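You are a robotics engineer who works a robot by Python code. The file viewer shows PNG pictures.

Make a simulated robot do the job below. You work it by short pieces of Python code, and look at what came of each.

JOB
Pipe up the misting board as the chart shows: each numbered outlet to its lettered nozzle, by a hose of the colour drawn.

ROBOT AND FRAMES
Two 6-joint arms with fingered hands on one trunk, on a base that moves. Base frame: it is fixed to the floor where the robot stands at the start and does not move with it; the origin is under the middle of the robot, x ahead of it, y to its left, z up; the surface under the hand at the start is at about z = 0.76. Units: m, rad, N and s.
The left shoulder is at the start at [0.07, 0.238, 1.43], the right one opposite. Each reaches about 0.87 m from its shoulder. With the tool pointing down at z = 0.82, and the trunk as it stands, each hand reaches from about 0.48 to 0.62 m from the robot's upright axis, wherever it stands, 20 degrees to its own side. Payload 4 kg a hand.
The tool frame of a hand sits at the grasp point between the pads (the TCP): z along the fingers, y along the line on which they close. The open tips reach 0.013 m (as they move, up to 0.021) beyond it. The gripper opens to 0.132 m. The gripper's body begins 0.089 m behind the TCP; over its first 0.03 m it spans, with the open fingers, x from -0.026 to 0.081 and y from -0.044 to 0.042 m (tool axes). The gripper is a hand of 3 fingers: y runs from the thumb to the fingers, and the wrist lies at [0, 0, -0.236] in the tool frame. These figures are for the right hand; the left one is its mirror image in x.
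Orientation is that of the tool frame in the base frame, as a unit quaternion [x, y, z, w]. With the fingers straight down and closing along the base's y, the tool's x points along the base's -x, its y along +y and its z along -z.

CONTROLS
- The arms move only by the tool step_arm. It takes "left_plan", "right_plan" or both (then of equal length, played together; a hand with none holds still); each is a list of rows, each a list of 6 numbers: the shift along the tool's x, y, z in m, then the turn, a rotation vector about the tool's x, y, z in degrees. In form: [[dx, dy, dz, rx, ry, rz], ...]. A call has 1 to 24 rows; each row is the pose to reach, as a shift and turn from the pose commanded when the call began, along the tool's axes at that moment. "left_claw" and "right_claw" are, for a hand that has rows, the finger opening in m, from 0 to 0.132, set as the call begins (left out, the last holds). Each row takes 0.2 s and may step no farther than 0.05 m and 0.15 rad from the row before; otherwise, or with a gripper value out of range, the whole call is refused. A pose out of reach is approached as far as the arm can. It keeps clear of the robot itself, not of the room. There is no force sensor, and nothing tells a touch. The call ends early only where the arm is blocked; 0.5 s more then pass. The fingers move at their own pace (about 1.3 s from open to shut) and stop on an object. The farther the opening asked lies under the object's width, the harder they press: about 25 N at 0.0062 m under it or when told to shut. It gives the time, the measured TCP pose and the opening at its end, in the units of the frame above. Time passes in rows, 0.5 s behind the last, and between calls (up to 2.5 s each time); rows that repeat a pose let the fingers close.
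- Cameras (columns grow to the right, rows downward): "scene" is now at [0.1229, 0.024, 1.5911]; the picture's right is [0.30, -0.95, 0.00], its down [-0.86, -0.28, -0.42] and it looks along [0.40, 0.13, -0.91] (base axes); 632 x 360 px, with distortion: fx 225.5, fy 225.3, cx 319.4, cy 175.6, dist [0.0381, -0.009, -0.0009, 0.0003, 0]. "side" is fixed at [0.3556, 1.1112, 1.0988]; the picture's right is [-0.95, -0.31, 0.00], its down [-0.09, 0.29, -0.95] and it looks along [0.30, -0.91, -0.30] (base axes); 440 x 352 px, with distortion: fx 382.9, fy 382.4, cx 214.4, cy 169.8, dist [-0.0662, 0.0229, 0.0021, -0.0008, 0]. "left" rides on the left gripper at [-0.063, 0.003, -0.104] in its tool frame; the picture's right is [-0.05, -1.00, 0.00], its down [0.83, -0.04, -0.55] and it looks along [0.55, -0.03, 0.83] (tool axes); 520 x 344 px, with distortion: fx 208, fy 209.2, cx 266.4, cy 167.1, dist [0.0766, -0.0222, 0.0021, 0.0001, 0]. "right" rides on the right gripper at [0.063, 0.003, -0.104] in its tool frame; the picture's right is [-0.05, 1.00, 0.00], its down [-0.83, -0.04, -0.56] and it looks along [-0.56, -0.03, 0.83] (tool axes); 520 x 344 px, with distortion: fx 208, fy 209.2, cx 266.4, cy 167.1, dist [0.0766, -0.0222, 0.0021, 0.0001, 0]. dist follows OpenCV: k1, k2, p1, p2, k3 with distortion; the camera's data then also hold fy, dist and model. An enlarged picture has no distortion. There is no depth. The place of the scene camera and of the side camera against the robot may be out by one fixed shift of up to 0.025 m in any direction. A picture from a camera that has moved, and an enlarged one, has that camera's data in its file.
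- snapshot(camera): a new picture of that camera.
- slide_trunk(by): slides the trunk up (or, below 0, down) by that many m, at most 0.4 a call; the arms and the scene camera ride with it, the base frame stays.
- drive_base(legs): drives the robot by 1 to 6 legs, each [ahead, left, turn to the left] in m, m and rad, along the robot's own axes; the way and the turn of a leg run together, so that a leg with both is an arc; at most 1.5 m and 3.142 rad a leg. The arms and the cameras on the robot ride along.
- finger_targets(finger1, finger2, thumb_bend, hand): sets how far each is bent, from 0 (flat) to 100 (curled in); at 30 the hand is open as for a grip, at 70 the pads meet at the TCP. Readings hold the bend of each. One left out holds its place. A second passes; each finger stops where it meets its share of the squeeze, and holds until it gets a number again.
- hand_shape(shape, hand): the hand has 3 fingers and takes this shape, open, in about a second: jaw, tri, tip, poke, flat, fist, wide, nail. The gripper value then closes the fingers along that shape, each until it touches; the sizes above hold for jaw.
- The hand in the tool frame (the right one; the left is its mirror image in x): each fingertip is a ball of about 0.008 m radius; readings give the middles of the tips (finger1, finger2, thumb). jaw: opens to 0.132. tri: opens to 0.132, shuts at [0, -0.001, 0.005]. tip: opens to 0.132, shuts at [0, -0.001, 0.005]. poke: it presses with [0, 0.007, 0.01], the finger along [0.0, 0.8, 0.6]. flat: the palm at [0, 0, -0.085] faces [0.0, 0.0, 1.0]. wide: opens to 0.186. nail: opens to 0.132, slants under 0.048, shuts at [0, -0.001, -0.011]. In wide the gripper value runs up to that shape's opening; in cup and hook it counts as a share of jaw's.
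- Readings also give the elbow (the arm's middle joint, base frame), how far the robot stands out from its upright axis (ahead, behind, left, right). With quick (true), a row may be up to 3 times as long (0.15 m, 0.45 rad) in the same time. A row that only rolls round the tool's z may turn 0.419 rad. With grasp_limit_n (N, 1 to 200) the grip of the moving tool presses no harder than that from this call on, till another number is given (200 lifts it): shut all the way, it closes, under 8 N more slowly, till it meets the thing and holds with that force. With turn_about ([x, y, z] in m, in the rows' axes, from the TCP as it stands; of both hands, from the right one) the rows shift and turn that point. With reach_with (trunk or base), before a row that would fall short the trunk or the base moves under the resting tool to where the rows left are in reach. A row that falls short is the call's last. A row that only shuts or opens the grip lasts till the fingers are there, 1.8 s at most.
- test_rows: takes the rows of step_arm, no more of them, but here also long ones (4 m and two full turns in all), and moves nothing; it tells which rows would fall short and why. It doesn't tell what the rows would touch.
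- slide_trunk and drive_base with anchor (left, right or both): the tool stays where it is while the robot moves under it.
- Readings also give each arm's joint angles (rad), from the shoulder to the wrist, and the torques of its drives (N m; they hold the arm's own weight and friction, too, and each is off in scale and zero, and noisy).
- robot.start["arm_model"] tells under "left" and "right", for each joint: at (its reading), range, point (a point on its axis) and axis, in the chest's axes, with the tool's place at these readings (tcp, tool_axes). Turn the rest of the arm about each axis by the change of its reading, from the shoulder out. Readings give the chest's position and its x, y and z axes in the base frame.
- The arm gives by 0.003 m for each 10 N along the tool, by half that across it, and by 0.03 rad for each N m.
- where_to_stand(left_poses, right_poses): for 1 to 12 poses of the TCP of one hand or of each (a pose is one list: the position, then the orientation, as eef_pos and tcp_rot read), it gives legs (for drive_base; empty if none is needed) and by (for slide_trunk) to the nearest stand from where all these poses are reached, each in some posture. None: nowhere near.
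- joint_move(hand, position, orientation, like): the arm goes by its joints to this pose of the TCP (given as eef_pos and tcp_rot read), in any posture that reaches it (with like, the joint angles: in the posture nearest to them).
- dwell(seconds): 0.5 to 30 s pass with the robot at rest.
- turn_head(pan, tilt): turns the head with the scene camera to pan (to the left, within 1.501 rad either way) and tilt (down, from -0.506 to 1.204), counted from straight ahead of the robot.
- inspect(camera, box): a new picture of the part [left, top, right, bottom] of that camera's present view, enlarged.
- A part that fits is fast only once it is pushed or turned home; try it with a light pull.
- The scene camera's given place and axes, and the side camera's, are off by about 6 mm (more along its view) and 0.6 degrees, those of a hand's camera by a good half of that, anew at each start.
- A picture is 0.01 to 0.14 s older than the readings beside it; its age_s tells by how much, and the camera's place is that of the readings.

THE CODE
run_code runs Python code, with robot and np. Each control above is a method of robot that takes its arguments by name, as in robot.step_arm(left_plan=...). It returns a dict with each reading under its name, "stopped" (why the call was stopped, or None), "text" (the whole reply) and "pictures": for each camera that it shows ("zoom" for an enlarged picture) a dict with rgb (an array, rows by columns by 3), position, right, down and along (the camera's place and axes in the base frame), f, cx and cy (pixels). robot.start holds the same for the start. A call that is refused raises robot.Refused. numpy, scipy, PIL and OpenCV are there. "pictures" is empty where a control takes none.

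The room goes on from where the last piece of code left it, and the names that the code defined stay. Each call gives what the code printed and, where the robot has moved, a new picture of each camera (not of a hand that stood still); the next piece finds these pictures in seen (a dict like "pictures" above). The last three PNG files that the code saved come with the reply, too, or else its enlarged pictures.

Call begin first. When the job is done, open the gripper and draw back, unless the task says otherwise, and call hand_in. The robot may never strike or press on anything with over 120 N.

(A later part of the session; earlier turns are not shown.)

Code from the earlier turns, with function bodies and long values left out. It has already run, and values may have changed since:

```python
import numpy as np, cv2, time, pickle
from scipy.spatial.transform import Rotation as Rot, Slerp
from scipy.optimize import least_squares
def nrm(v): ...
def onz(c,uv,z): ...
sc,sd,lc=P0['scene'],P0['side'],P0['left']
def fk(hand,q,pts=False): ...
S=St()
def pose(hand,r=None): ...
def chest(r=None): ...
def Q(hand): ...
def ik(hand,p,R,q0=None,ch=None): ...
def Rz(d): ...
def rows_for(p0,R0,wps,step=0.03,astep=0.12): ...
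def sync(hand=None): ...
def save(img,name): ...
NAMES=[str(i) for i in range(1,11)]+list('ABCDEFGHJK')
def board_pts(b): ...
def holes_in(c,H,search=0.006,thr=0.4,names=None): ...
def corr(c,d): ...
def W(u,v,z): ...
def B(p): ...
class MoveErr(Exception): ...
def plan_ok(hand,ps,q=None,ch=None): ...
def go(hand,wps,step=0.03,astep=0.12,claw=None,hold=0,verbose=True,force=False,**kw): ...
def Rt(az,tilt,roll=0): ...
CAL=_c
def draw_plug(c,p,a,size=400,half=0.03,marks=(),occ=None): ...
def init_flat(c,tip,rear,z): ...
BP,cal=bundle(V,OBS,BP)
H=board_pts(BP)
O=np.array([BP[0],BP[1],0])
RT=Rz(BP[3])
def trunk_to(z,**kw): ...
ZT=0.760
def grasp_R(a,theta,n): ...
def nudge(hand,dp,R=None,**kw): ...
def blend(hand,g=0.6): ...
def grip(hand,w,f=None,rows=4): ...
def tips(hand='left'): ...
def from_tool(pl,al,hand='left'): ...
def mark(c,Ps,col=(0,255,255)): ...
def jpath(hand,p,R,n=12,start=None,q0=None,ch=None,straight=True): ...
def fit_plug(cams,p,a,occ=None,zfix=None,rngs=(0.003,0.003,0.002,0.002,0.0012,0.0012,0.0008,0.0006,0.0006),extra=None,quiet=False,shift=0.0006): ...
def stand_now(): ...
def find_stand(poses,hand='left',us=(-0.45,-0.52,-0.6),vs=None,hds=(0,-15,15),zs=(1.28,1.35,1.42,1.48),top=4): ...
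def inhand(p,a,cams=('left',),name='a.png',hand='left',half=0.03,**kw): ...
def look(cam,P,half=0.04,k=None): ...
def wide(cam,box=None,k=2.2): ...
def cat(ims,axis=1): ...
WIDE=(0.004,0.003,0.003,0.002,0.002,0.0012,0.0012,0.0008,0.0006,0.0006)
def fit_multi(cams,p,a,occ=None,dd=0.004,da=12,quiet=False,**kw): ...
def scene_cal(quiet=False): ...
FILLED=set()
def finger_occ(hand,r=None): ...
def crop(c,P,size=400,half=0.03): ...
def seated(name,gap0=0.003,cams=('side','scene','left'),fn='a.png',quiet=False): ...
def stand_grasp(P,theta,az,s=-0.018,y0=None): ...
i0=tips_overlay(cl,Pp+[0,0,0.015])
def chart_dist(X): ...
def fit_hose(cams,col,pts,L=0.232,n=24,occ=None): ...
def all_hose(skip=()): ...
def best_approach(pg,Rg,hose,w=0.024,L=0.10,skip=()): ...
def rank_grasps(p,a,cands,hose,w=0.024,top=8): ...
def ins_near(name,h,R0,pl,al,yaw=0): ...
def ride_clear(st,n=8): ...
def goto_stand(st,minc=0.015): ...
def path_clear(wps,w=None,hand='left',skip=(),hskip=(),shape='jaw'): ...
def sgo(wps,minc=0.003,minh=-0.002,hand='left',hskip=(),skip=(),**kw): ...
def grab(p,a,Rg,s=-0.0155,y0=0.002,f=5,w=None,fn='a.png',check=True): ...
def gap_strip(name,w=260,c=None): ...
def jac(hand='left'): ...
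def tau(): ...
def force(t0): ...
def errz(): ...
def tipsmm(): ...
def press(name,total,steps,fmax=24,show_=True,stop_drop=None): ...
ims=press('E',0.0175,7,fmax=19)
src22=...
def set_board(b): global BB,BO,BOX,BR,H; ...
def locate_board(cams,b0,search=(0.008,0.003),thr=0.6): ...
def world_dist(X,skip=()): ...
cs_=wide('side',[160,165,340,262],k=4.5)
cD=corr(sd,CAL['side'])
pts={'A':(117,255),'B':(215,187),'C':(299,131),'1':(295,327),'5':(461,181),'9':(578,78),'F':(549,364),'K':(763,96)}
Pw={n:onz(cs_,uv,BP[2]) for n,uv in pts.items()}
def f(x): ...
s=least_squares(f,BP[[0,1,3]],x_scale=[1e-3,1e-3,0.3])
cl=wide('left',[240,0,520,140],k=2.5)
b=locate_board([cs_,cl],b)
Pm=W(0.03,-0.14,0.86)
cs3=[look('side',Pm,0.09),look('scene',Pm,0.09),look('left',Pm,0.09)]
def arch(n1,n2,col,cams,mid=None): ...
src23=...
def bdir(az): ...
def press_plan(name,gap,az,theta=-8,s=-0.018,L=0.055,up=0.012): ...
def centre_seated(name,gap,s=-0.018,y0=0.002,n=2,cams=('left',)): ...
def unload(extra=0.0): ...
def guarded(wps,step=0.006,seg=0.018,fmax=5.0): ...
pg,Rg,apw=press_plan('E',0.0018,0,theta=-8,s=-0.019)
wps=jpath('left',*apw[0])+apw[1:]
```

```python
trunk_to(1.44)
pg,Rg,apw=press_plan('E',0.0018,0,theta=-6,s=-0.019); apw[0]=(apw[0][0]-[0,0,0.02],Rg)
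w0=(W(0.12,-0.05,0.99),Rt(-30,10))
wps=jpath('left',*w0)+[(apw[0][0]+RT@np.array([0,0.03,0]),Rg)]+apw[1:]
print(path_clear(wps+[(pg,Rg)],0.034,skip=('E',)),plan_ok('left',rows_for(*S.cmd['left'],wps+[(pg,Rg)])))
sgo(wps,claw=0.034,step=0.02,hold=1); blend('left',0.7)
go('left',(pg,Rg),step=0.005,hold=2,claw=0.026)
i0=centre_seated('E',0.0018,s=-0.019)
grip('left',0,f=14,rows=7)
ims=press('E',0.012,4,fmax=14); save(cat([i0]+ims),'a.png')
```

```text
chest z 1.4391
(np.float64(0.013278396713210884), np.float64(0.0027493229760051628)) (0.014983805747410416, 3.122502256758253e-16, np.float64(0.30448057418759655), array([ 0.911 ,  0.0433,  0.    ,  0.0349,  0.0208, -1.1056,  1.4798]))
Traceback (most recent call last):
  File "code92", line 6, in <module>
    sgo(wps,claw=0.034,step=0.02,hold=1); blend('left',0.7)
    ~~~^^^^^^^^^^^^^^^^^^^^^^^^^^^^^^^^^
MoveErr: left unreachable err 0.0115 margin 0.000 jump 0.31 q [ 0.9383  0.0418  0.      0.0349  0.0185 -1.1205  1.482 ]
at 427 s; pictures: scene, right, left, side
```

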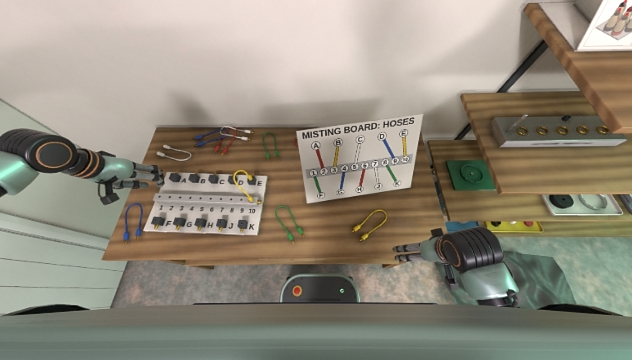

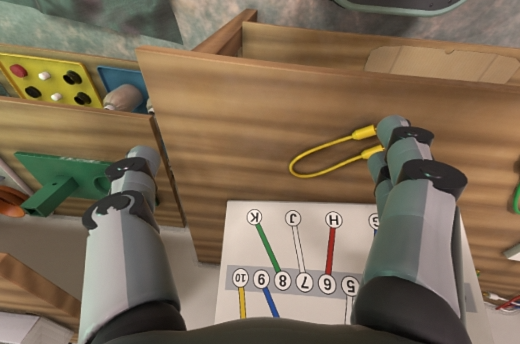

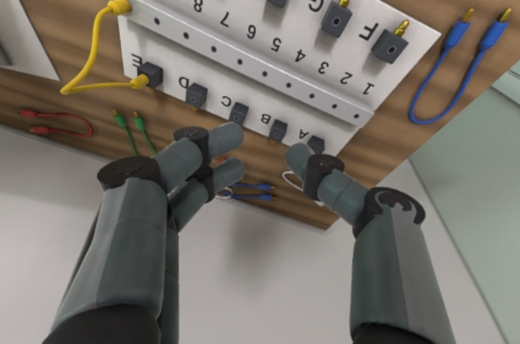

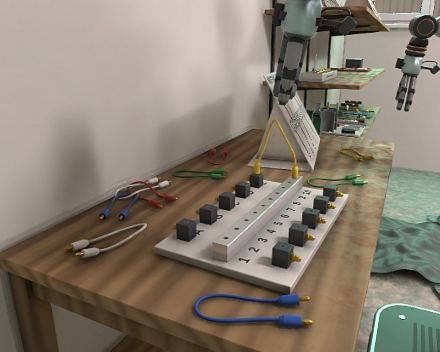

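```python
src24=r'''
def arm_spheres(q,ch=None,hand='left'):
    cp,cR=ch if ch is not None else chest(); _,_,P=fk(hand,q,True); P=cp+P@cR.T
    return np.array([np.r_[P[3]+(P[5]-P[3])*t,0.068-0.02*t] for t in np.linspace(0,1,7)])
def eval_path(wps,w=None,start=None,q0=None,ch=None,skip=(),hskip=(),shape=None,extra=None,step=0.015,stop=True):
    if isinstance(wps,tuple): wps=[wps]
    w=max(0.,S.r['left_width']) if w is None else w; sp=hand_spheres(w,'left',shape or S.r['left_shape']); hp=all_hose(hskip)
    if extra is not None: sp=np.vstack([sp,extra])
    ps=rows_for(*(start or S.cmd['left']),wps,step,0.12); c=hc=1
    for p,R in ps: c=min(c,clearance(p,R,sp=sp,skip=skip)[0]); hc=min(hc,hose_clear(p,R,hp,sp=sp))
    q=Q('left') if q0 is None else q0; qc=0
    if stop and c<-0.01: return dict(c=c,hc=hc,qc=99,q=q,n=len(ps))
    for p,R in ps:
        q2,e,m=ik('left',p,R,q,ch); A=arm_spheres(q2,ch)
        qc=max(qc,(50 if e>0.0008 or np.abs(q2-q).max()>0.6 else 0)+max(0,-0.06-q2[1])*30+max(0,q2[1]-1.35)*10+max(0,0.3-q2[3])*10+max(0,0.25-abs(q2[5]))*5); q=q2
        c=min(c,(world_dist(B(A[:,:3]))-A[:,3]).min())
        if len(hp): hc=min(hc,(np.linalg.norm(A[:,None,:3]-hp[None],axis=2)-A[:,3:4]).min())
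        if stop and qc>=50: break
    return dict(c=c,hc=hc,qc=qc,q=q,n=len(ps))
def route(goal,w=None,want=0.012,wanth=0.010,tries=40,seed=0,**kw):
    """way from the present pose to the goal pose, by up to two via points"""
    rng=np.random.default_rng(seed); p0,R0=S.cmd['left']; p1,R1=goal; best=None
    base_=jpath('left',p1,R1,n=12); Rs=[R for _,R in base_]
    want=min(want,*[clearance(p,R,w if w is not None else max(0,S.r['left_width']),skip=kw.get('skip',()))[0]-0.001 for p,R in(goal,(p0,R0))])
    for t in range(tries):
        if t==0: via=[]
        elif t<5: h=max(p0[2],p1[2])+[0,0.03,0.07,0.11][t-1]; via=[np.r_[p0[:2],h],np.r_[p1[:2],h]]
        else:
            d=rng.normal(0,1,(2,3))*[0.05,0.06,0.04]+[0,0.01,0.04]; via=[p0+(p1-p0)*0.2+d[0],p0+(p1-p0)*0.8+d[1]]
        P=np.array([p0]+via+[p1]); L=np.r_[0,np.cumsum(np.linalg.norm(np.diff(P,axis=0),axis=1)+1e-6)]
        if via: L=np.r_[0,0.12,0.88,1]*L[-1]*0.5+L*0.5
        ts=np.unique(np.r_[L[1:]/L[-1],np.arange(1,13)/12]); SL=Slerp(np.arange(13)/12,Rot.from_matrix([R0]+Rs))
        wps=[(np.array([np.interp(x*L[-1],L,P[:,i]) for i in range(3)]),SL(min(x,1)).as_matrix()) for x in ts]
        r=eval_path(wps,w,**kw); s=max(0,want-r['c'])*1000+max(0,wanth-r['hc'])*500+r['qc']*3+L[-1]*2
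        if best is None or s<best[0]: best=(s,wps,r)
        if r['c']>=want and r['hc']>=wanth and r['qc']<0.3: best=(s,wps,r); break
    r=best[2]; print('route try',t,'clear %.1f hoses %.1f qc %.2f'%(r['c']*1000,min(r['hc'],.999)*1000,r['qc']),np.round(r['q'],2))
    if r['c']<min(0.004,want) or r['hc']<0.0 or r['qc']>3: raise MoveErr('no route')
    return best[1]
def travel(p,R,claw=None,step=0.025,astep=0.12,hold=1,**kw):
    w=max(claw or 0,S.r['left_width'],0)
    return go('left',route((np.asarray(p),R),w,**kw),claw=claw,step=step,astep=astep,hold=hold)
'''
open('lib24.py','w').write(src24); exec(src24)
trunk_to(1.38)
t0=time.time(); travel(*apw[1],claw=0.034); print(time.time()-t0,eval_path([apw[2],(pg,Rg)],0.03,skip=('E',)))
go('left',apw[2],step=0.01); blend('left',0.7)
go('left',(pg,Rg),step=0.005,hold=2,claw=0.026)
i0=centre_seated('E',0.0018,s=-0.019)
grip('left',0,f=14,rows=7)
ims=press('E',0.012,4,fmax=14); save(cat([i0]+ims),'a.png')
```

```text
chest z 1.38
route try 1 clear 36.3 hoses 37.3 qc 0.24 [ 0.74  0.04  0.    0.66  0.02 -1.51  1.49]
left B [ 0.1237 -0.1408  0.8497] err mm [ 1.6 -0.7  1.3] deg [-0.33 -0.26 -0.1 ] w 0.0344 q [ 0.72  0.04  0.    0.7   0.03 -1.53  1.49]
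6.898047208786011 {'c': np.float64(0.012039488008329133), 'hc': np.float64(0.0027493229760051628), 'qc': 0, 'q': array([ 0.4796,  0.058 ,  0.    ,  1.0495,  0.0451, -1.6341,  1.4976]), 'n': 5}
left B [ 0.0818 -0.1377  0.8432] err mm [-0.3  0.6 -0.2] deg [-0.33 -0.26 -0.1 ] w 0.0344 q [ 0.53  0.05  0.    1.01  0.04 -1.64  1.5 ]
left B [ 0.0685 -0.1382  0.8311] err mm [ 1.4 -0.6 -0.3] deg [ 0.24 -0.23 -0.13] w 0.0252 q [ 0.48  0.05  0.    1.06  0.03 -1.63  1.5 ]
  off [1.  0.8 0.1] [(47, 51)]
  off [-0.2  0.1  0. ] [(46, 51)]
grip 0.0035 [70.0, 70.0, 68.0] [[-12.2, 7.6, 5.5], [12.6, 9.1, 5.0], [0.0, -9.9, 3.5]]
  down 0.7 mm  F [ 1.9 -0.8 -5.3] [[-12.2, 6.7, 4.8], [12.6, 9.1, 5.0], [0.0, -9.9, 3.5]]
  down 0.2 mm  F [ 1.8  0.7 -9.2] [[-12.2, 6.7, 4.8], [12.6, 9.1, 5.0], [0.0, -9.9, 3.5]]
  down 2.3 mm  F [  1.    0.3 -10.9] [[-12.2, 6.7, 4.8], [12.6, 9.1, 5.0], [0.0, -9.9, 3.5]]
  down 3.6 mm  F [  3.7  -0.1 -16.6] [[-11.9, 5.8, 4.2], [12.6, 9.1, 5.0], [0.4, -9.5, 3.2]]
at 447 s; pictures: scene, right, left, side, a.png
```

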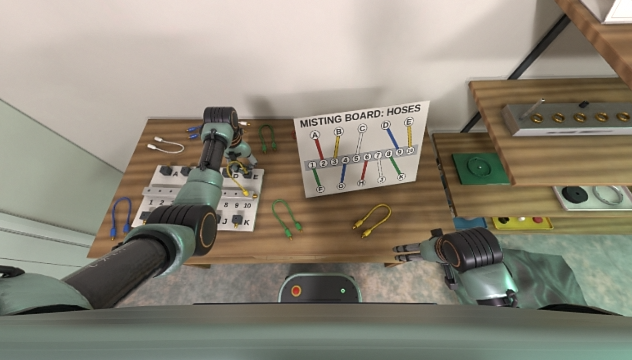

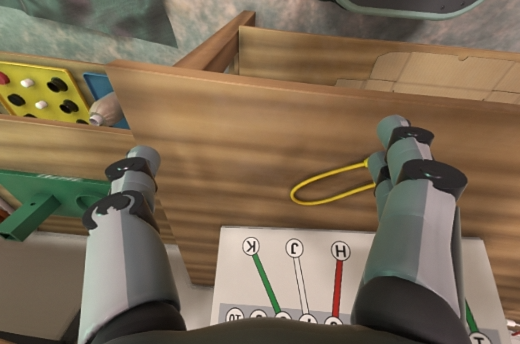

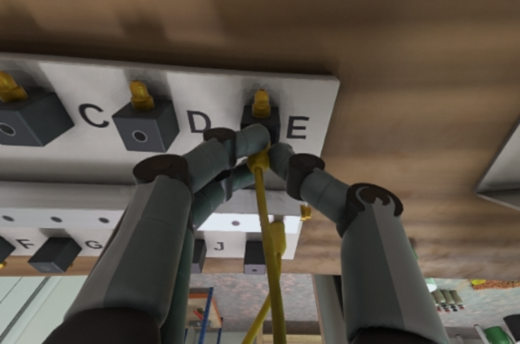

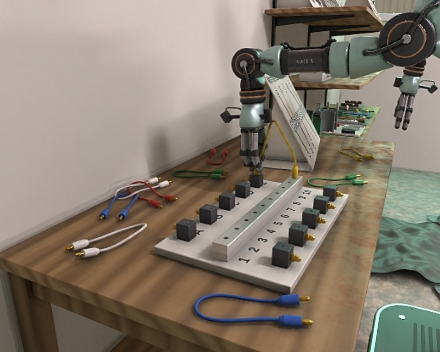

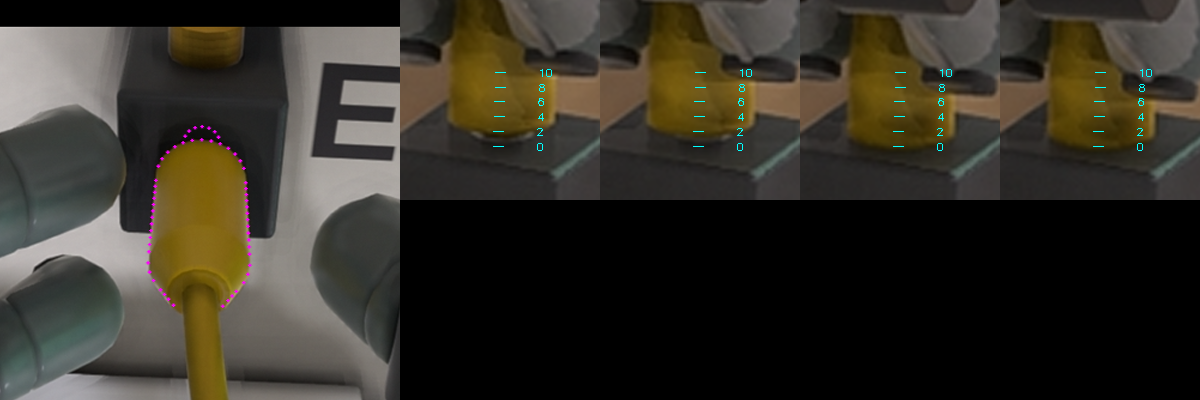

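```python
unload(0.001); grip('left',0.04); sync('left')
p0,R0=S.cmd['left']
print(guarded([(p0+bdir(0)*0.02+[0,0,0.012],R0),(p0+bdir(0)*0.055+[0,0,0.02],R0)]))
travel(W(0.14,0.02,0.93),Rt(0,30))
def check_board(fn=None):
    cs_=wide('side',[160,165,345,265],k=3.5); b=locate_board([cs_],BB,search=(0.005,0.003))
    if np.linalg.norm(b[:2]-BB[:2])>0.0008 or abs(b[3]-BB[3])>0.2: print('BOARD MOVED'); set_board(b)
    return cs_
check_board(); scene_cal()
for n in('E','10'): seated(n,0.0005,cams=('side','scene'),fn=None)
go('left',S.cmd['left'],claw=0.12,hold=4,verbose=False)
cb=wide('left',[0,0,520,200],k=3); save(cb['rgb'],'a.png')
```

```text
grip 0.0403 [58.0, 58.0, 58.0] [[-11.7, 28.3, 5.1], [11.7, 27.2, 5.4], [0.0, -29.4, 4.4]]
0.002424982476631043
route try 0 clear 41.8 hoses 44.6 qc 0.00 [ 0.27  0.49  0.    1.43  0.52 -1.19  1.5 ]
left B [0.1386 0.0221 0.9295] err mm [-1.4  2.1 -0.5] deg [-0.5   0.33  0.2 ] w 0.0403 q [ 0.26  0.5   0.    1.44  0.52 -1.2   1.51]
board shift [-14.1  20.1] turn -2.65 [(15, [-0.0, -0.0])]
holes ['1', '2', '3', '4', '5', '6', '7', '8', '9', 'A', 'B', 'C', 'D', 'F', 'G', 'H', 'J', 'K'] rms 0.01 d [ 5.5 -7.4  6.6] [ 0.14 -0.13  0.14]
E gap mm -0.73 axis [-0.004 -0.004 -1.   ] xy [-0.1  0.1] [(36, 36), (37, 38)]
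10 gap mm 0.06 axis [-0.003  0.005 -1.   ] xy [-0.  -0.2] [(36, 36), (40, 40)]
at 458 s; pictures: scene, left, side, a.png
```

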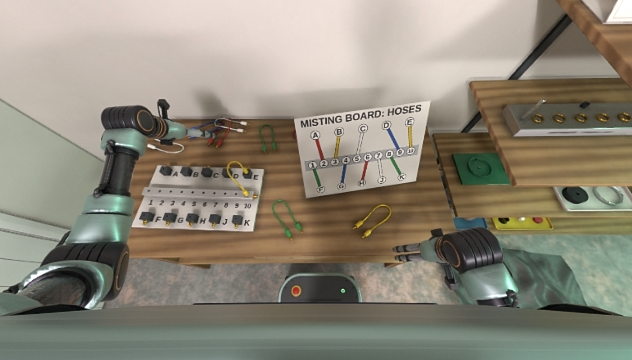

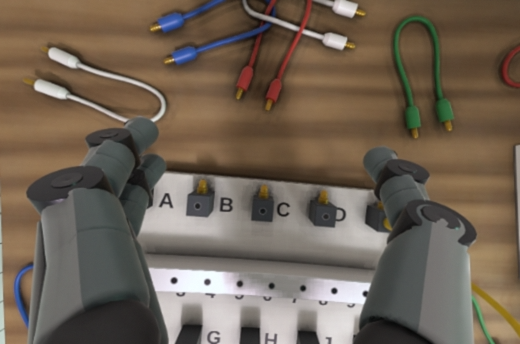

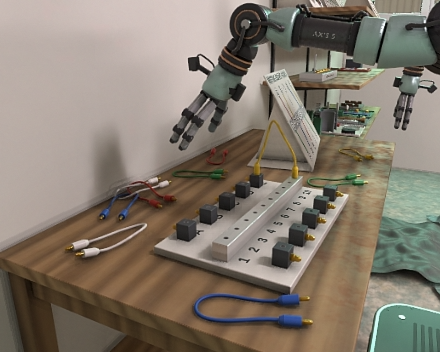

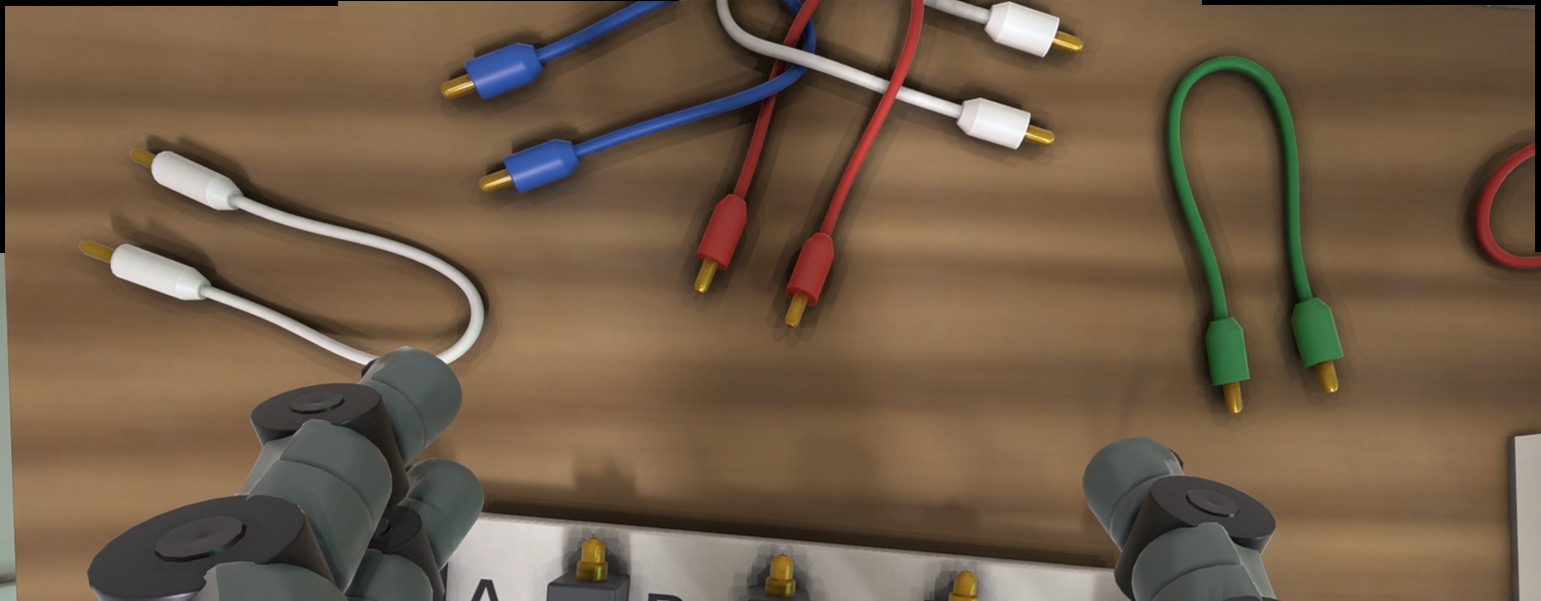

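```python
travel(W(0.0,-0.05,1.0),Rt(0,25))
goto_stand((-0.60,-0.02,0,1.34))
print(B(pose('left')[0]))
travel(W(-0.13,0.27,0.84),Rt(0,30),claw=0.11)
cy=wide('left',[170,60,370,300],k=3); save(cy['rgb'],'a.png')
```

```text
route try 0 clear 113.3 hoses 40.6 qc 0.00 [-0.1   0.71  0.    2.13  0.6  -1.48  1.93]
left B [-0.0005 -0.0482  0.9982] err mm [-0.5  1.8 -1.8] deg [-0.23  0.2   0.13] w 0.1198 q [-0.11  0.72  0.    2.14  0.6  -1.48  1.94]
base B [-0.5971 -0.0222] hd -0.37
chest z 1.3414
[-0.1298  0.3318  0.9598]
route try 0 clear 28.8 hoses 337.8 qc 0.00 [-0.21  0.24  0.    1.93  0.18 -1.18  1.67]
left B [-0.1312  0.2684  0.8391] err mm [-1.2 -1.6 -0.9] deg [-0.03  0.   -0.16] w 0.1089 q [-0.22  0.23  0.    1.94  0.18 -1.19  1.66]
at 468 s; pictures: scene, right, left, side, a.png
```

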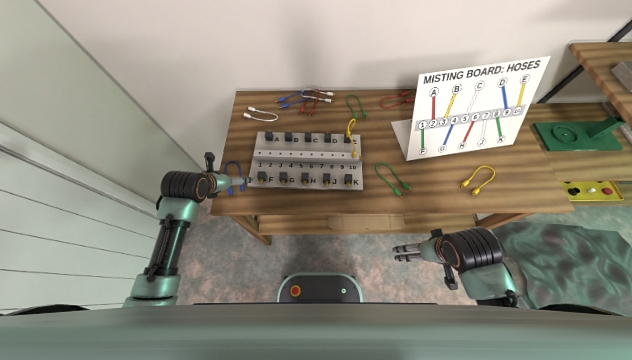

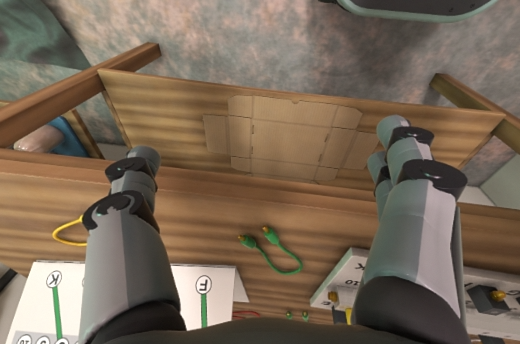

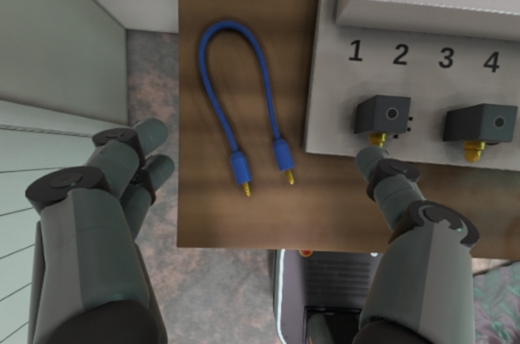

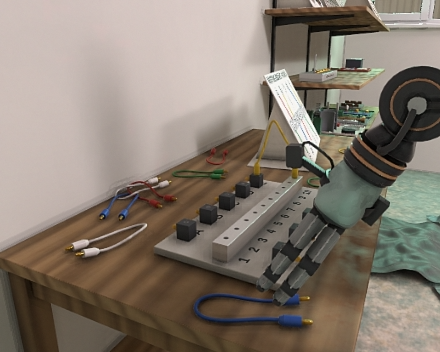

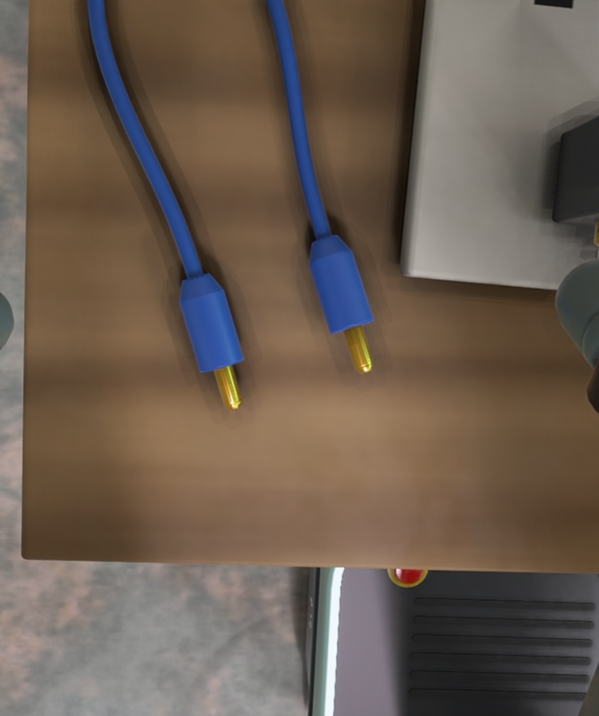

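```python
src25=r'''
def lying(c,tip,rear,cams=('left','side'),fn=None,extra_cams=()):
    p,a=init_flat(c,tip,rear,0.768); oc=finger_occ('left'); cs=[]
    for k in cams: cs.append(look(k,p,0.03))
    cs+=list(extra_cams)
    def ex(P,A): return [(min((P-A*0.022)[2],P[2])-0.007*np.sqrt(max(0,1-A[2]**2))-0.7595)/0.0008]
    p,a=fit_multi(cs,p,a,occ=oc,dd=0.0015,da=8,extra=ex,shift=0.001)
    return p,a,cat([draw_plug(c_,p,a,400,occ=oc) for c_ in S.fc])
def flat_grasp(p,a,phi=8,rho=4,s=-0.0135,low_h=0.0088):
    """nearly upright jaw grip of a plug lying on the table; camera toward the hose"""
    m=p+a*s; ah=nrm([a[0],a[1],0]); R=grasp_R(ah,90-phi,np.array([0,0,1.]))
    sg=np.sign((Rot.from_rotvec(ah*0.1).apply(R[:,1]))[2]-R[2,1]); R=Rot.from_rotvec(ah*sg*np.radians(rho)).as_matrix()@R
    f=np.array([[-0.012,0.0145,0.0055],[0.012,0.0145,0.0055],[0,-0.0147,0.0035]])
    c0=m-R@np.array([0,0,0.005]); low=min((c0+R@t)[2] for t in f); n=nrm(np.cross(R[:,1],a)); n*=np.sign(n[2])
    d=(ZT+low_h-low)/n[2]
    return c0+n*d,R,d
def plug_pts(p,a): 
    e1=nrm(np.cross(a,[0.1,0.2,1])); e2=np.cross(a,e1)
    return np.array([p+a*s+0.0045*(np.cos(t)*e1+np.sin(t)*e2) for s in(-0.022,-0.015,-0.008,-0.002) for t in np.arange(6)*np.pi/3]+[p+a*s for s in(0.005,0.012,-0.027)])
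def side_clear(p,R,w):
    """clearance to everything but the table"""
    global ZT
    z=ZT; ZT=0.70
    try: return clearance(p,R,w)[0]
    finally: ZT=z
'''
open('lib25.py','w').write(src25); exec(src25)
p1,a1,i1=lying(cy,(367,373),(325,237)); p2,a2,i2=lying(cy,(237,408),(197,277))
save(cat([i1,i2],0),'a.png')
print('corner',(onz(cy,(404,276),0.7755)-BO)@BR)
pg,Rg,d=flat_grasp(p1,a1); print(B(pg),d)
for w in(0.019,0.021,0.024): print(w,side_clear(pg,Rg,w),hose_clear(pg,Rg,plug_pts(p2,a2),w))
```

```text
score 6.17 plug B [-0.1406  0.2453  0.7703] axis [-0.933 -0.323  0.156] inl [(62, 65), (38, 44)] shift [[-0.2, 0.0]]
score 6.69 plug B [-0.1539  0.2841  0.7671] axis [-0.948 -0.319 -0.006] inl [(60, 70), (66, 72)] shift [[-0.2, -0.2]]
corner [-0.1202  0.2059  0.7755]
[-0.1269  0.2496  0.7749] 0.0017440686903892504
0.019 -0.009131670665574906 0.00512022984891178
0.021 -0.009201427139318982 0.004366809332970839
0.024 -0.01020324473073763 0.0032753703686805185
at 468 s; pictures: a.png
```

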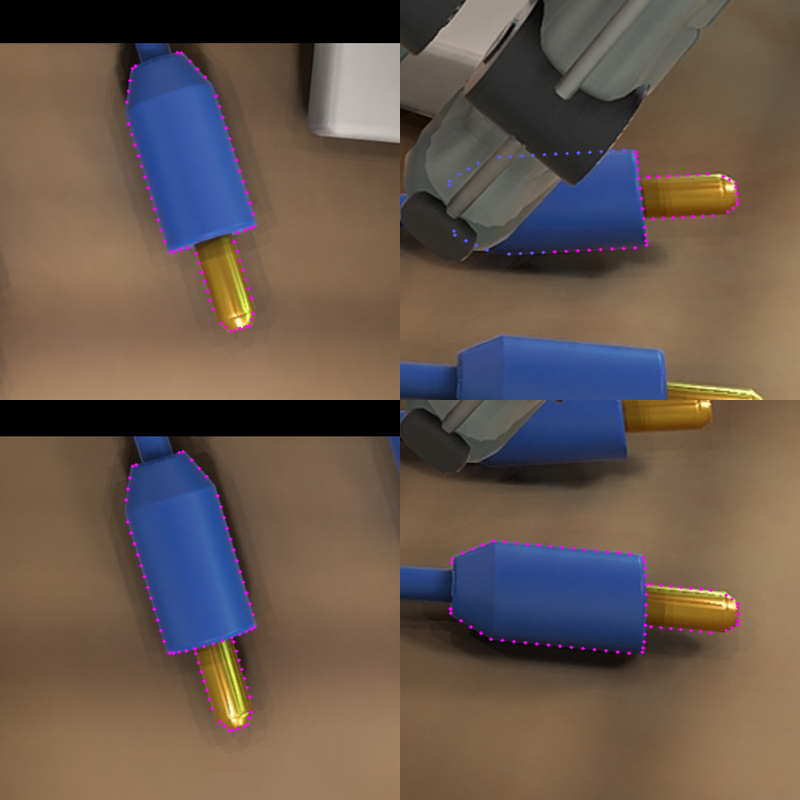

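```python
import inspect as _insp
import os,glob,re
fs=sorted(glob.glob('lib*.py'),key=lambda s:int(re.findall(r'\d+',s)[0]))
print(os.getcwd(),[(f,os.path.getsize(f)) for f in fs])
import ast
SRC={}
for f in fs:
    t=open(f).read()
    try:
        tr=ast.parse(t)
    except Exception as e:
        print(f,e); continue
    for nd in tr.body:
        if isinstance(nd,(ast.FunctionDef,ast.ClassDef)): SRC[nd.name]=(f,ast.get_source_segment(t,nd))
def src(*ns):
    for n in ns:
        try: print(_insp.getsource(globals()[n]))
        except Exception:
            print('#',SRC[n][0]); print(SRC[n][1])
print(sorted(SRC))
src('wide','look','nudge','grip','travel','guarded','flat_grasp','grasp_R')
```

```text
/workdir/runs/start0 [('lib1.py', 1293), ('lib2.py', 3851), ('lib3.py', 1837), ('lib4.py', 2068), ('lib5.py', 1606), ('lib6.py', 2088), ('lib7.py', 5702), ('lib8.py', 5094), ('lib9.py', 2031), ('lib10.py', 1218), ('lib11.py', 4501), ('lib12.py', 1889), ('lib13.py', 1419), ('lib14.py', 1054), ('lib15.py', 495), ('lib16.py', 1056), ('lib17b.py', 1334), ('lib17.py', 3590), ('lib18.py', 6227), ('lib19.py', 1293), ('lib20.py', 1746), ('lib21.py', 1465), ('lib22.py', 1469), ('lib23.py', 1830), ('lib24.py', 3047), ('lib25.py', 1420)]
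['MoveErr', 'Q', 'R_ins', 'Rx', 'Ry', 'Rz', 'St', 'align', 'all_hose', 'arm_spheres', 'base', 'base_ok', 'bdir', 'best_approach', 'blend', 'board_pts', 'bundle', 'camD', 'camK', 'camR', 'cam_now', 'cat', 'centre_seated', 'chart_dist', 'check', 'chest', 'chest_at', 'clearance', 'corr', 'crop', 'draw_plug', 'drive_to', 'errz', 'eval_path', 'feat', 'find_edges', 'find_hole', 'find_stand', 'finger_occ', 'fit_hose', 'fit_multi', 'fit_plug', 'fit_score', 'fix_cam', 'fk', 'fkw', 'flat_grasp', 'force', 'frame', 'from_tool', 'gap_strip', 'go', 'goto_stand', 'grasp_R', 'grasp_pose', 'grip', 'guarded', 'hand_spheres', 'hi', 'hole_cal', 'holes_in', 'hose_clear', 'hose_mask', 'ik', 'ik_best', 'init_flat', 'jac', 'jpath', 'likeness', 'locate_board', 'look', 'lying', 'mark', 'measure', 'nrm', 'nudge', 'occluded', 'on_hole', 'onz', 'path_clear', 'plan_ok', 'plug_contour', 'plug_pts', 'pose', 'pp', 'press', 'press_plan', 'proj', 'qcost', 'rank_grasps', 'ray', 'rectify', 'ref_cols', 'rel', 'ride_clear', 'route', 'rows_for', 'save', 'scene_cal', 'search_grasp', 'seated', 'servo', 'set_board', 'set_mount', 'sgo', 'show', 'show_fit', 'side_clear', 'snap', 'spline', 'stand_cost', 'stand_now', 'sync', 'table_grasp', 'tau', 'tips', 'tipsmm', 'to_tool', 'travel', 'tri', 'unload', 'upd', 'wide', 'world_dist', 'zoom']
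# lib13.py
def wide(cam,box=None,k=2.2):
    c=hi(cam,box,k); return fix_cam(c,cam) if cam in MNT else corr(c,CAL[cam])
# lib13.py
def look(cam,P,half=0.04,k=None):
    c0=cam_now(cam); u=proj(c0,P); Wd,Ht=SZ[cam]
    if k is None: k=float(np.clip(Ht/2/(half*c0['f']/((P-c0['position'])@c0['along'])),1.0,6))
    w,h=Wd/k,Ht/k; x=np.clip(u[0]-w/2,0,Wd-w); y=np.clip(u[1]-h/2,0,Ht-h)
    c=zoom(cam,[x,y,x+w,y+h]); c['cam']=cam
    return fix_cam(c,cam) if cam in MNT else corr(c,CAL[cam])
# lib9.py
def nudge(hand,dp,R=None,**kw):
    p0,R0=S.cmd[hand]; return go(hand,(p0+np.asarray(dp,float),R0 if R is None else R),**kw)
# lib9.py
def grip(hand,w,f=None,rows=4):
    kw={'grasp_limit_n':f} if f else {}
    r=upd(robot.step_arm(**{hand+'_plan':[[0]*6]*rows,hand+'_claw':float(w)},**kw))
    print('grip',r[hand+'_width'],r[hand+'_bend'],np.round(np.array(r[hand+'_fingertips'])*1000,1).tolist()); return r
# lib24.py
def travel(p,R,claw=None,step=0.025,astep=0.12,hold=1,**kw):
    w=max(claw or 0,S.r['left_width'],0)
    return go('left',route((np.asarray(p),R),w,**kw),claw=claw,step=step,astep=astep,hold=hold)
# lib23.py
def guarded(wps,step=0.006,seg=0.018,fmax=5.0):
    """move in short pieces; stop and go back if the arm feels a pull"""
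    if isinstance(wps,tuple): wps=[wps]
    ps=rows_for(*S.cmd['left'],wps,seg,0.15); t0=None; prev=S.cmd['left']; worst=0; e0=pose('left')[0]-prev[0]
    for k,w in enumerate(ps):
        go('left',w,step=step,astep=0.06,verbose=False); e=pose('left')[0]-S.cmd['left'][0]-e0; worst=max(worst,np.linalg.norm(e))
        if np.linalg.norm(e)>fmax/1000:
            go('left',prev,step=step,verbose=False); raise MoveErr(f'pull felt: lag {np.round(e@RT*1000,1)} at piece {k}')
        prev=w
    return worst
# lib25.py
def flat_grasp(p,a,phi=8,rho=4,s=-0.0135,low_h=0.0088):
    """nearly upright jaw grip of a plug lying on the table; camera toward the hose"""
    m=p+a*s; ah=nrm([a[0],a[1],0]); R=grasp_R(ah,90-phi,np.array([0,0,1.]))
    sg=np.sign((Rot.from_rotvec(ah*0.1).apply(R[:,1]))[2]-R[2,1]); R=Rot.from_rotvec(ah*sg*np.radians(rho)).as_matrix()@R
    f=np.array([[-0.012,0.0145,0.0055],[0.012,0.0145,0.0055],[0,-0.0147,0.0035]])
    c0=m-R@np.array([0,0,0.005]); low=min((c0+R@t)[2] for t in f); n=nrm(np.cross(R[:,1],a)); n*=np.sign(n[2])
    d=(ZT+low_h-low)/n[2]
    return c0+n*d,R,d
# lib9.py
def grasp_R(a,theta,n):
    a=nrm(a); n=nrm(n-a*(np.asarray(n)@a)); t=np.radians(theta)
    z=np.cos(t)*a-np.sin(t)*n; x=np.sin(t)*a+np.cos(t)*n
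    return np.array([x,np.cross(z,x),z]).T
at 468 s; pictures: none, as the robot has not moved
```

```python
cs_=wide('scene',[170,20,500,300],k=3); save(cs_['rgb'],'a.png')
cd=wide('side',k=2.2); save(cd['rgb'],'b.png')
cl=wide('left',k=1.8); save(cl['rgb'],'c.png')
print(cs_['rgb'].shape,cd['rgb'].shape,cl['rgb'].shape, stand_now(), B(pose('left')[0]))
```

```text
(830, 985, 3) (777, 973, 3) (622, 931, 3) (np.float64(-0.5972415702496572), np.float64(-0.0218983832270626), np.float64(-0.3710779400199353), np.float64(1.3414)) [-0.1312  0.2684  0.8391]
at 468 s; pictures: a.png, b.png, c.png
```

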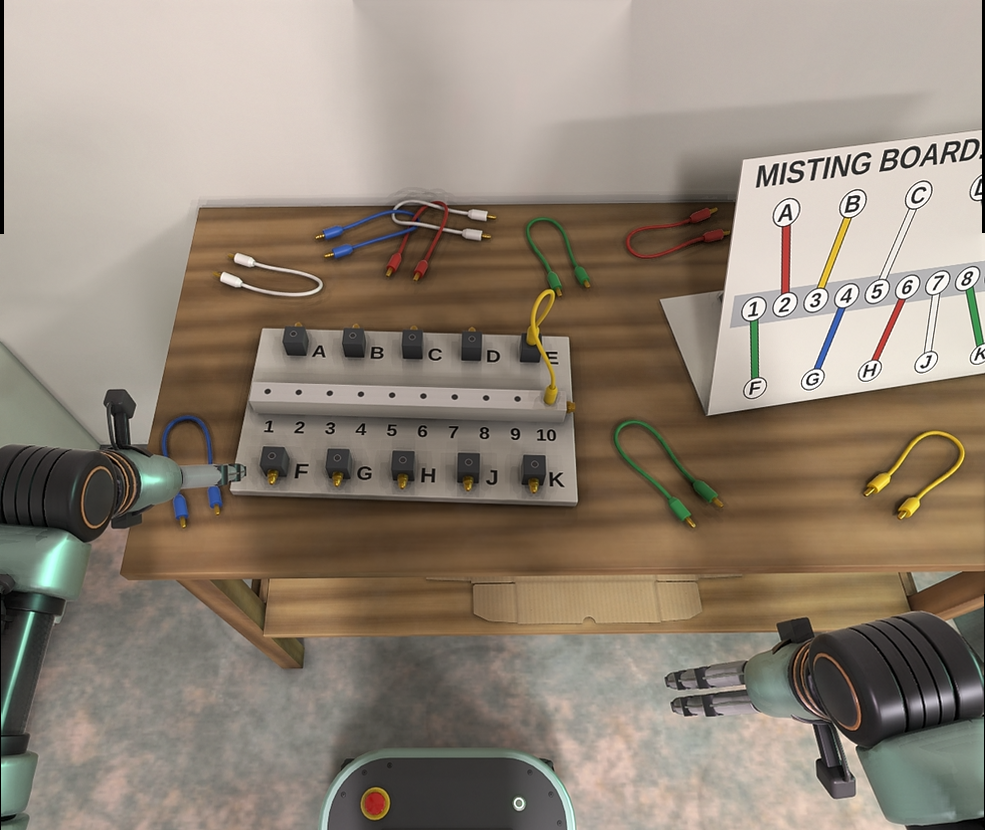

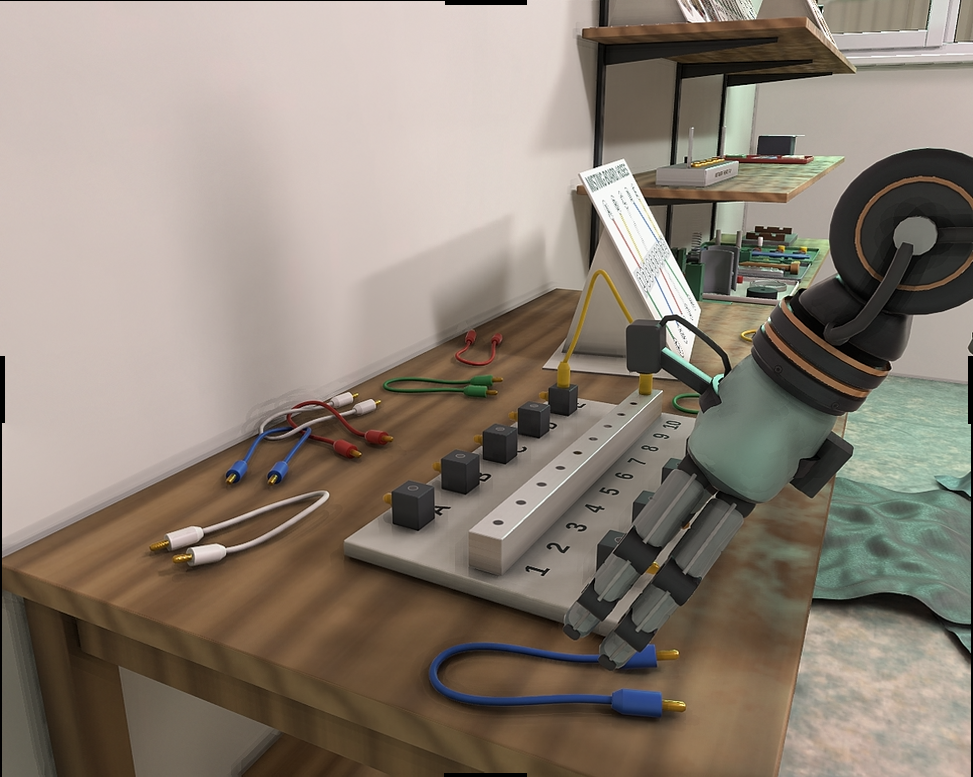

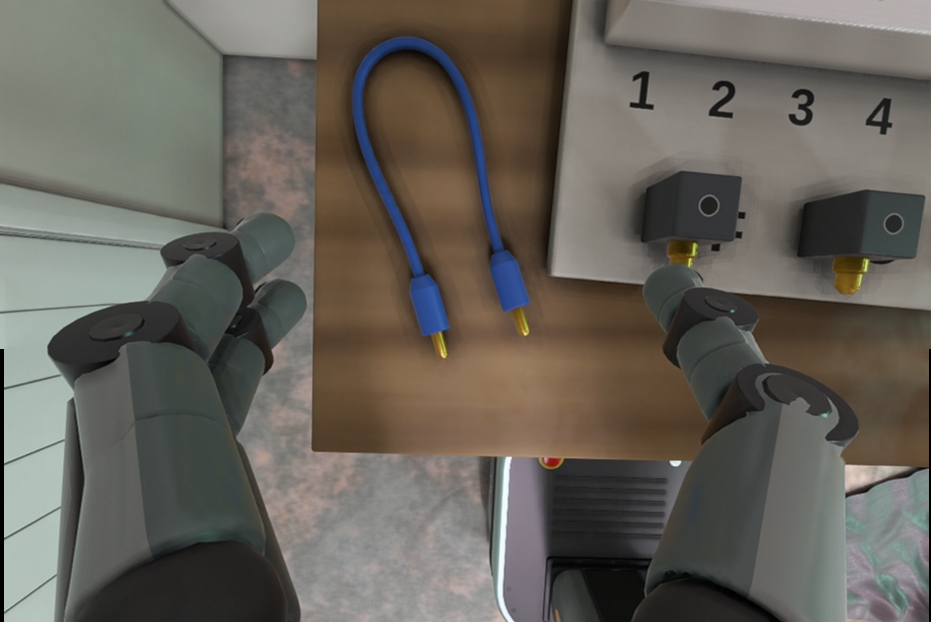

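```python
def relying(p,a,cams=('left','side'),extra_cams=(),multi=False):
    oc=finger_occ('left'); cs=[look(k,p-a*0.006,0.03) for k in cams]+list(extra_cams)
    def ex(P,A): return [(min((P-A*0.022)[2],P[2])-0.007*np.sqrt(max(0,1-A[2]**2))-0.7595)/0.0008]
    if multi: p,a=fit_multi(cs,p,a,occ=oc,dd=0.0015,da=8,extra=ex,shift=0.001)
    else: p,a=fit_plug(cs,p,a,occ=oc,rngs=WIDE,extra=ex,shift=0.001)
    return p,a,cat([draw_plug(c_,p,a,400,occ=oc) for c_ in S.fc])
print(B(p2),a2@RT)
pg,Rg,d=flat_grasp(p2,a2); print(B(pg),d,side_clear(pg,Rg,0.026),hose_clear(pg,Rg,plug_pts(p1,a1),0.026))
travel(pg+[0,0,0.03],Rg,claw=0.026,hold=4)
p2,a2,im=relying(p2,a2); save(im,'a.png'); print(tipsmm())
```

```text
[-0.1539  0.2841  0.7671] [-0.9478 -0.3188 -0.0055]
[-0.1403  0.2881  0.7749] 0.0027673357803894667 0.017979389250843546 0.0024270884770727923
route try 0 clear 10.6 hoses 343.6 qc 0.00 [ 0.25  0.17  0.    1.4   0.14 -1.8   1.87]
left B [-0.1415  0.2864  0.8043] err mm [-1.2 -1.7 -0.6] deg [-0.13 -0.1   0.01] w 0.0266 q [ 0.24  0.17  0.    1.42  0.14 -1.81  1.88]
plug B [-0.1543  0.2843  0.7676] axis [-0.948 -0.317  0.002] inl [(56, 68), (56, 67)] shift [[0.1, -0.3]]
[[-11.6, 21.6, 4.1], [12.7, 20.7, 4.8], [0.9, -22.8, 3.9]]
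at 471 s; pictures: scene, left, side, a.png
```

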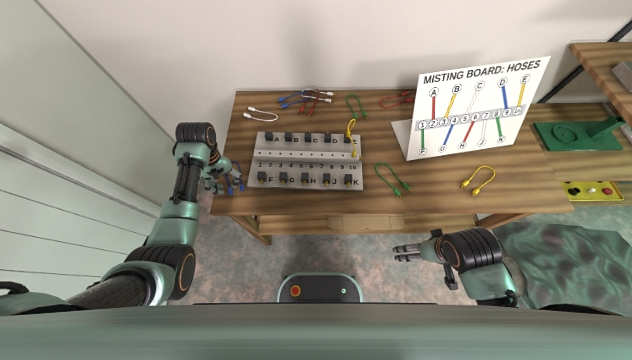

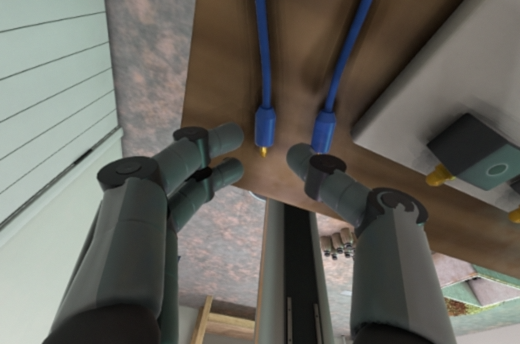

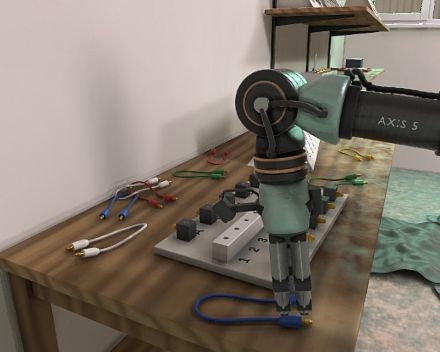

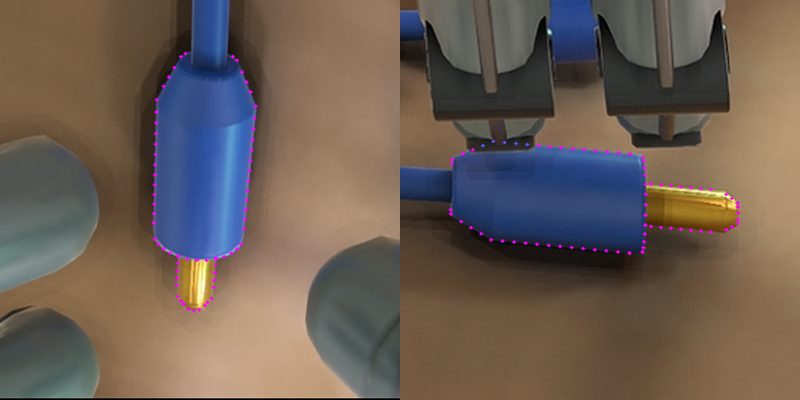

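```python
def settle(p,R,n=2,tol=0.0007,hand='left'):
    """bring the measured TCP onto p (the arm stops a little short)"""
    for i in range(n):
        e=p-pose(hand)[0]
        if np.linalg.norm(e)<tol: break
        nudge(hand,np.clip(e,-0.003,0.003)*0.8,step=0.003,hold=2,verbose=False)
    return (pose(hand)[0]-p)@RT*1000
pg,Rg,d=flat_grasp(p2,a2)
go('left',(pg+[0,0,0.006],Rg),step=0.008,hold=2); print(settle(pg+[0,0,0.006],Rg))
nudge('left',[0,0,-0.006],step=0.003,hold=3)
print('tips z',B(tips('left'))[:,2])
i0=crop(look('side',p2,0.03),p2-a2*0.01,400)
grip('left',0,f=8,rows=8)
print('tips z',B(tips('left'))[:,2])
p2,a2=inhand(p2,a2,cams=('left','side'),name=None)
save(cat([i0]+[draw_plug(c_,p2,a2,400,occ=finger_occ('left')) for c_ in S.fc]),'a.png')
```

```text
left B [-0.1409  0.2869  0.7806] err mm [-0.2 -1.5 -0.3] deg [-0.13 -0.1   0.12] w 0.0266 q [ 0.24  0.16  0.    1.34  0.13 -1.73  1.87]
[ 0.3914 -0.1991  0.1123]
left B [-0.1405  0.2885  0.7763] err mm [-0.  -1.   1.2] deg [-0.11 -0.22  0.12] w 0.0253 q [ 0.24  0.16  0.    1.32  0.13 -1.72  1.87]
tips z [0.7721 0.7747 0.7711]
grip 0.0085 [68.0, 68.0, 67.0] [[-11.7, 12.3, 5.4], [12.1, 10.5, 4.9], [-0.1, -12.5, 3.7]]
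tips z [0.7694 0.773  0.771 ]
plug B [-0.1538  0.2825  0.7664] axis [-0.937 -0.348 -0.012] inl [(32, 45), (13, 15)] shift [[0.1, 0.0]]
tool p [12.8 -1.5 10.9] a [ 0.9889 -0.032   0.1452] theta 81.7 z at x=0: 9.0
tips s [-25.5  -2.  -13.5] r [13.1 13.3 12.6]
at 477 s; pictures: scene, left, side, a.png
```

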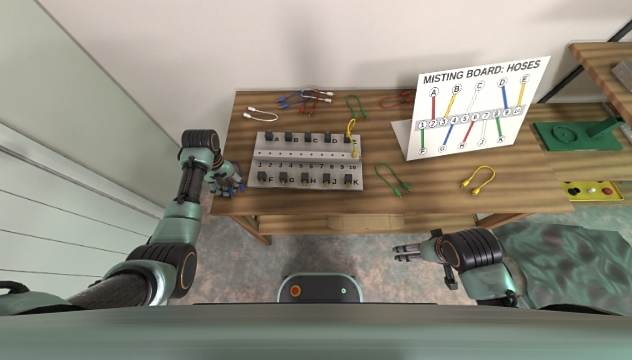

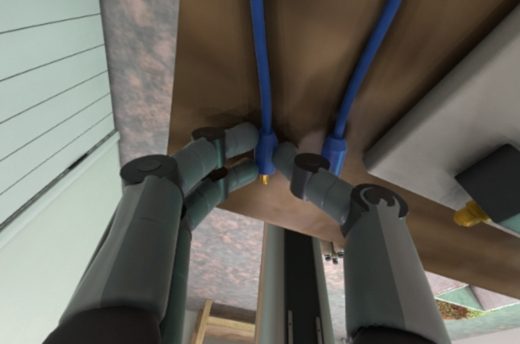

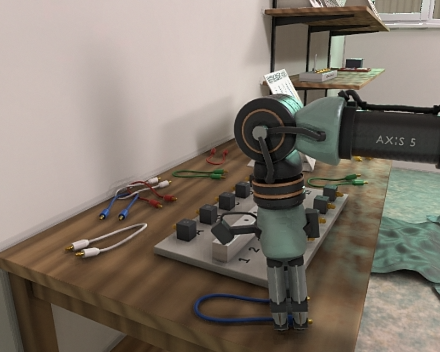

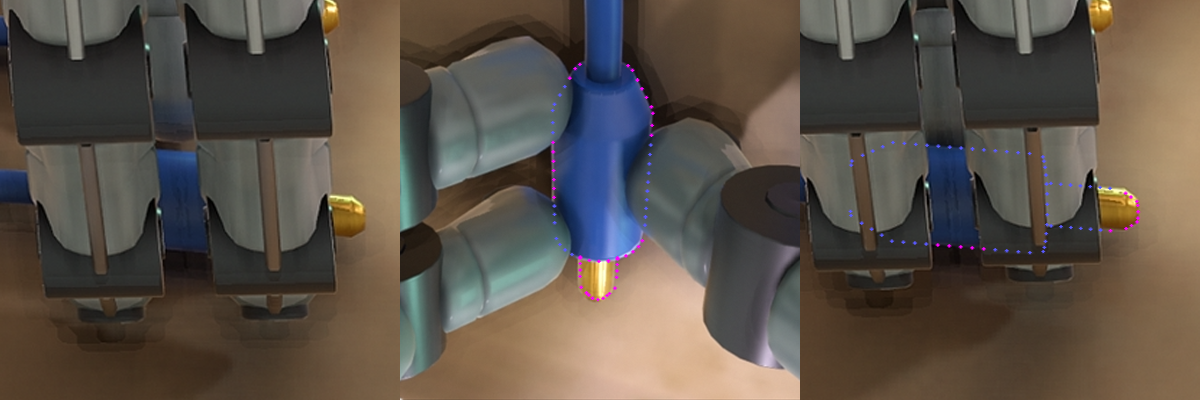

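```python
blend('left',0.7)
nudge('left',[0,0,0.003],step=0.002,hold=1)
nudge('left',RT@np.array([-0.028,0.016,0]),step=0.004,hold=2)
p2,a2=from_tool(S.pl,S.al); p2,a2=inhand(p2,a2,cams=('left','side'),name=None)
i0=draw_plug(S.fc[0],p2,a2,400,occ=finger_occ('left'))
nudge('left',[0,0,-0.002],step=0.002,hold=1)
grip('left',0.026,rows=5)
nudge('left',[0,0,0.04],step=0.008,hold=3)
cl=wide('left',k=1.8); save(cat([cl['rgb'],i0]),'a.png')
```

```text
left B [-0.14    0.2876  0.7772] err mm [ 0.6 -0.7 -1.2] deg [-0.14  0.03  0.04] w 0.0088 q [ 0.25  0.16  0.    1.32  0.13 -1.72  1.87]
left B [-0.167   0.3031  0.7777] err mm [ 1.5 -1.2 -0.7] deg [-0.14  0.03  0.04] w 0.0078 q [ 0.15  0.22  0.    1.43  0.19 -1.74  1.88]
plug B [-0.1815  0.2977  0.7664] axis [-0.944 -0.328 -0.025] inl [(27, 44), (12, 15)] shift [[-0.3, 0.3]]
tool p [13.8 -1.3 13.2] a [ 0.9867 -0.0112  0.162 ] theta 80.7 z at x=0: 11.0
tips s [-26.6  -3.1 -15.1] r [13.7 14.2 13.5]
left B [-0.1672  0.3044  0.7762] err mm [ 1.3  0.1 -0.2] deg [-0.14  0.03  0.04] w 0.0079 q [ 0.16  0.21  0.    1.42  0.19 -1.73  1.87]
grip 0.0254 [62.0, 62.0, 62.0] [[-11.6, 20.7, 4.4], [12.2, 20.9, 5.2], [-0.1, -23.1, 4.5]]
left B [-0.1683  0.3038  0.8145] err mm [ 0.3 -0.5 -1.9] deg [-0.11 -0.08  0.04] w 0.0254 q [ 0.15  0.24  0.    1.55  0.22 -1.85  1.9 ]
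at 485 s; pictures: scene, left, side, a.png
```

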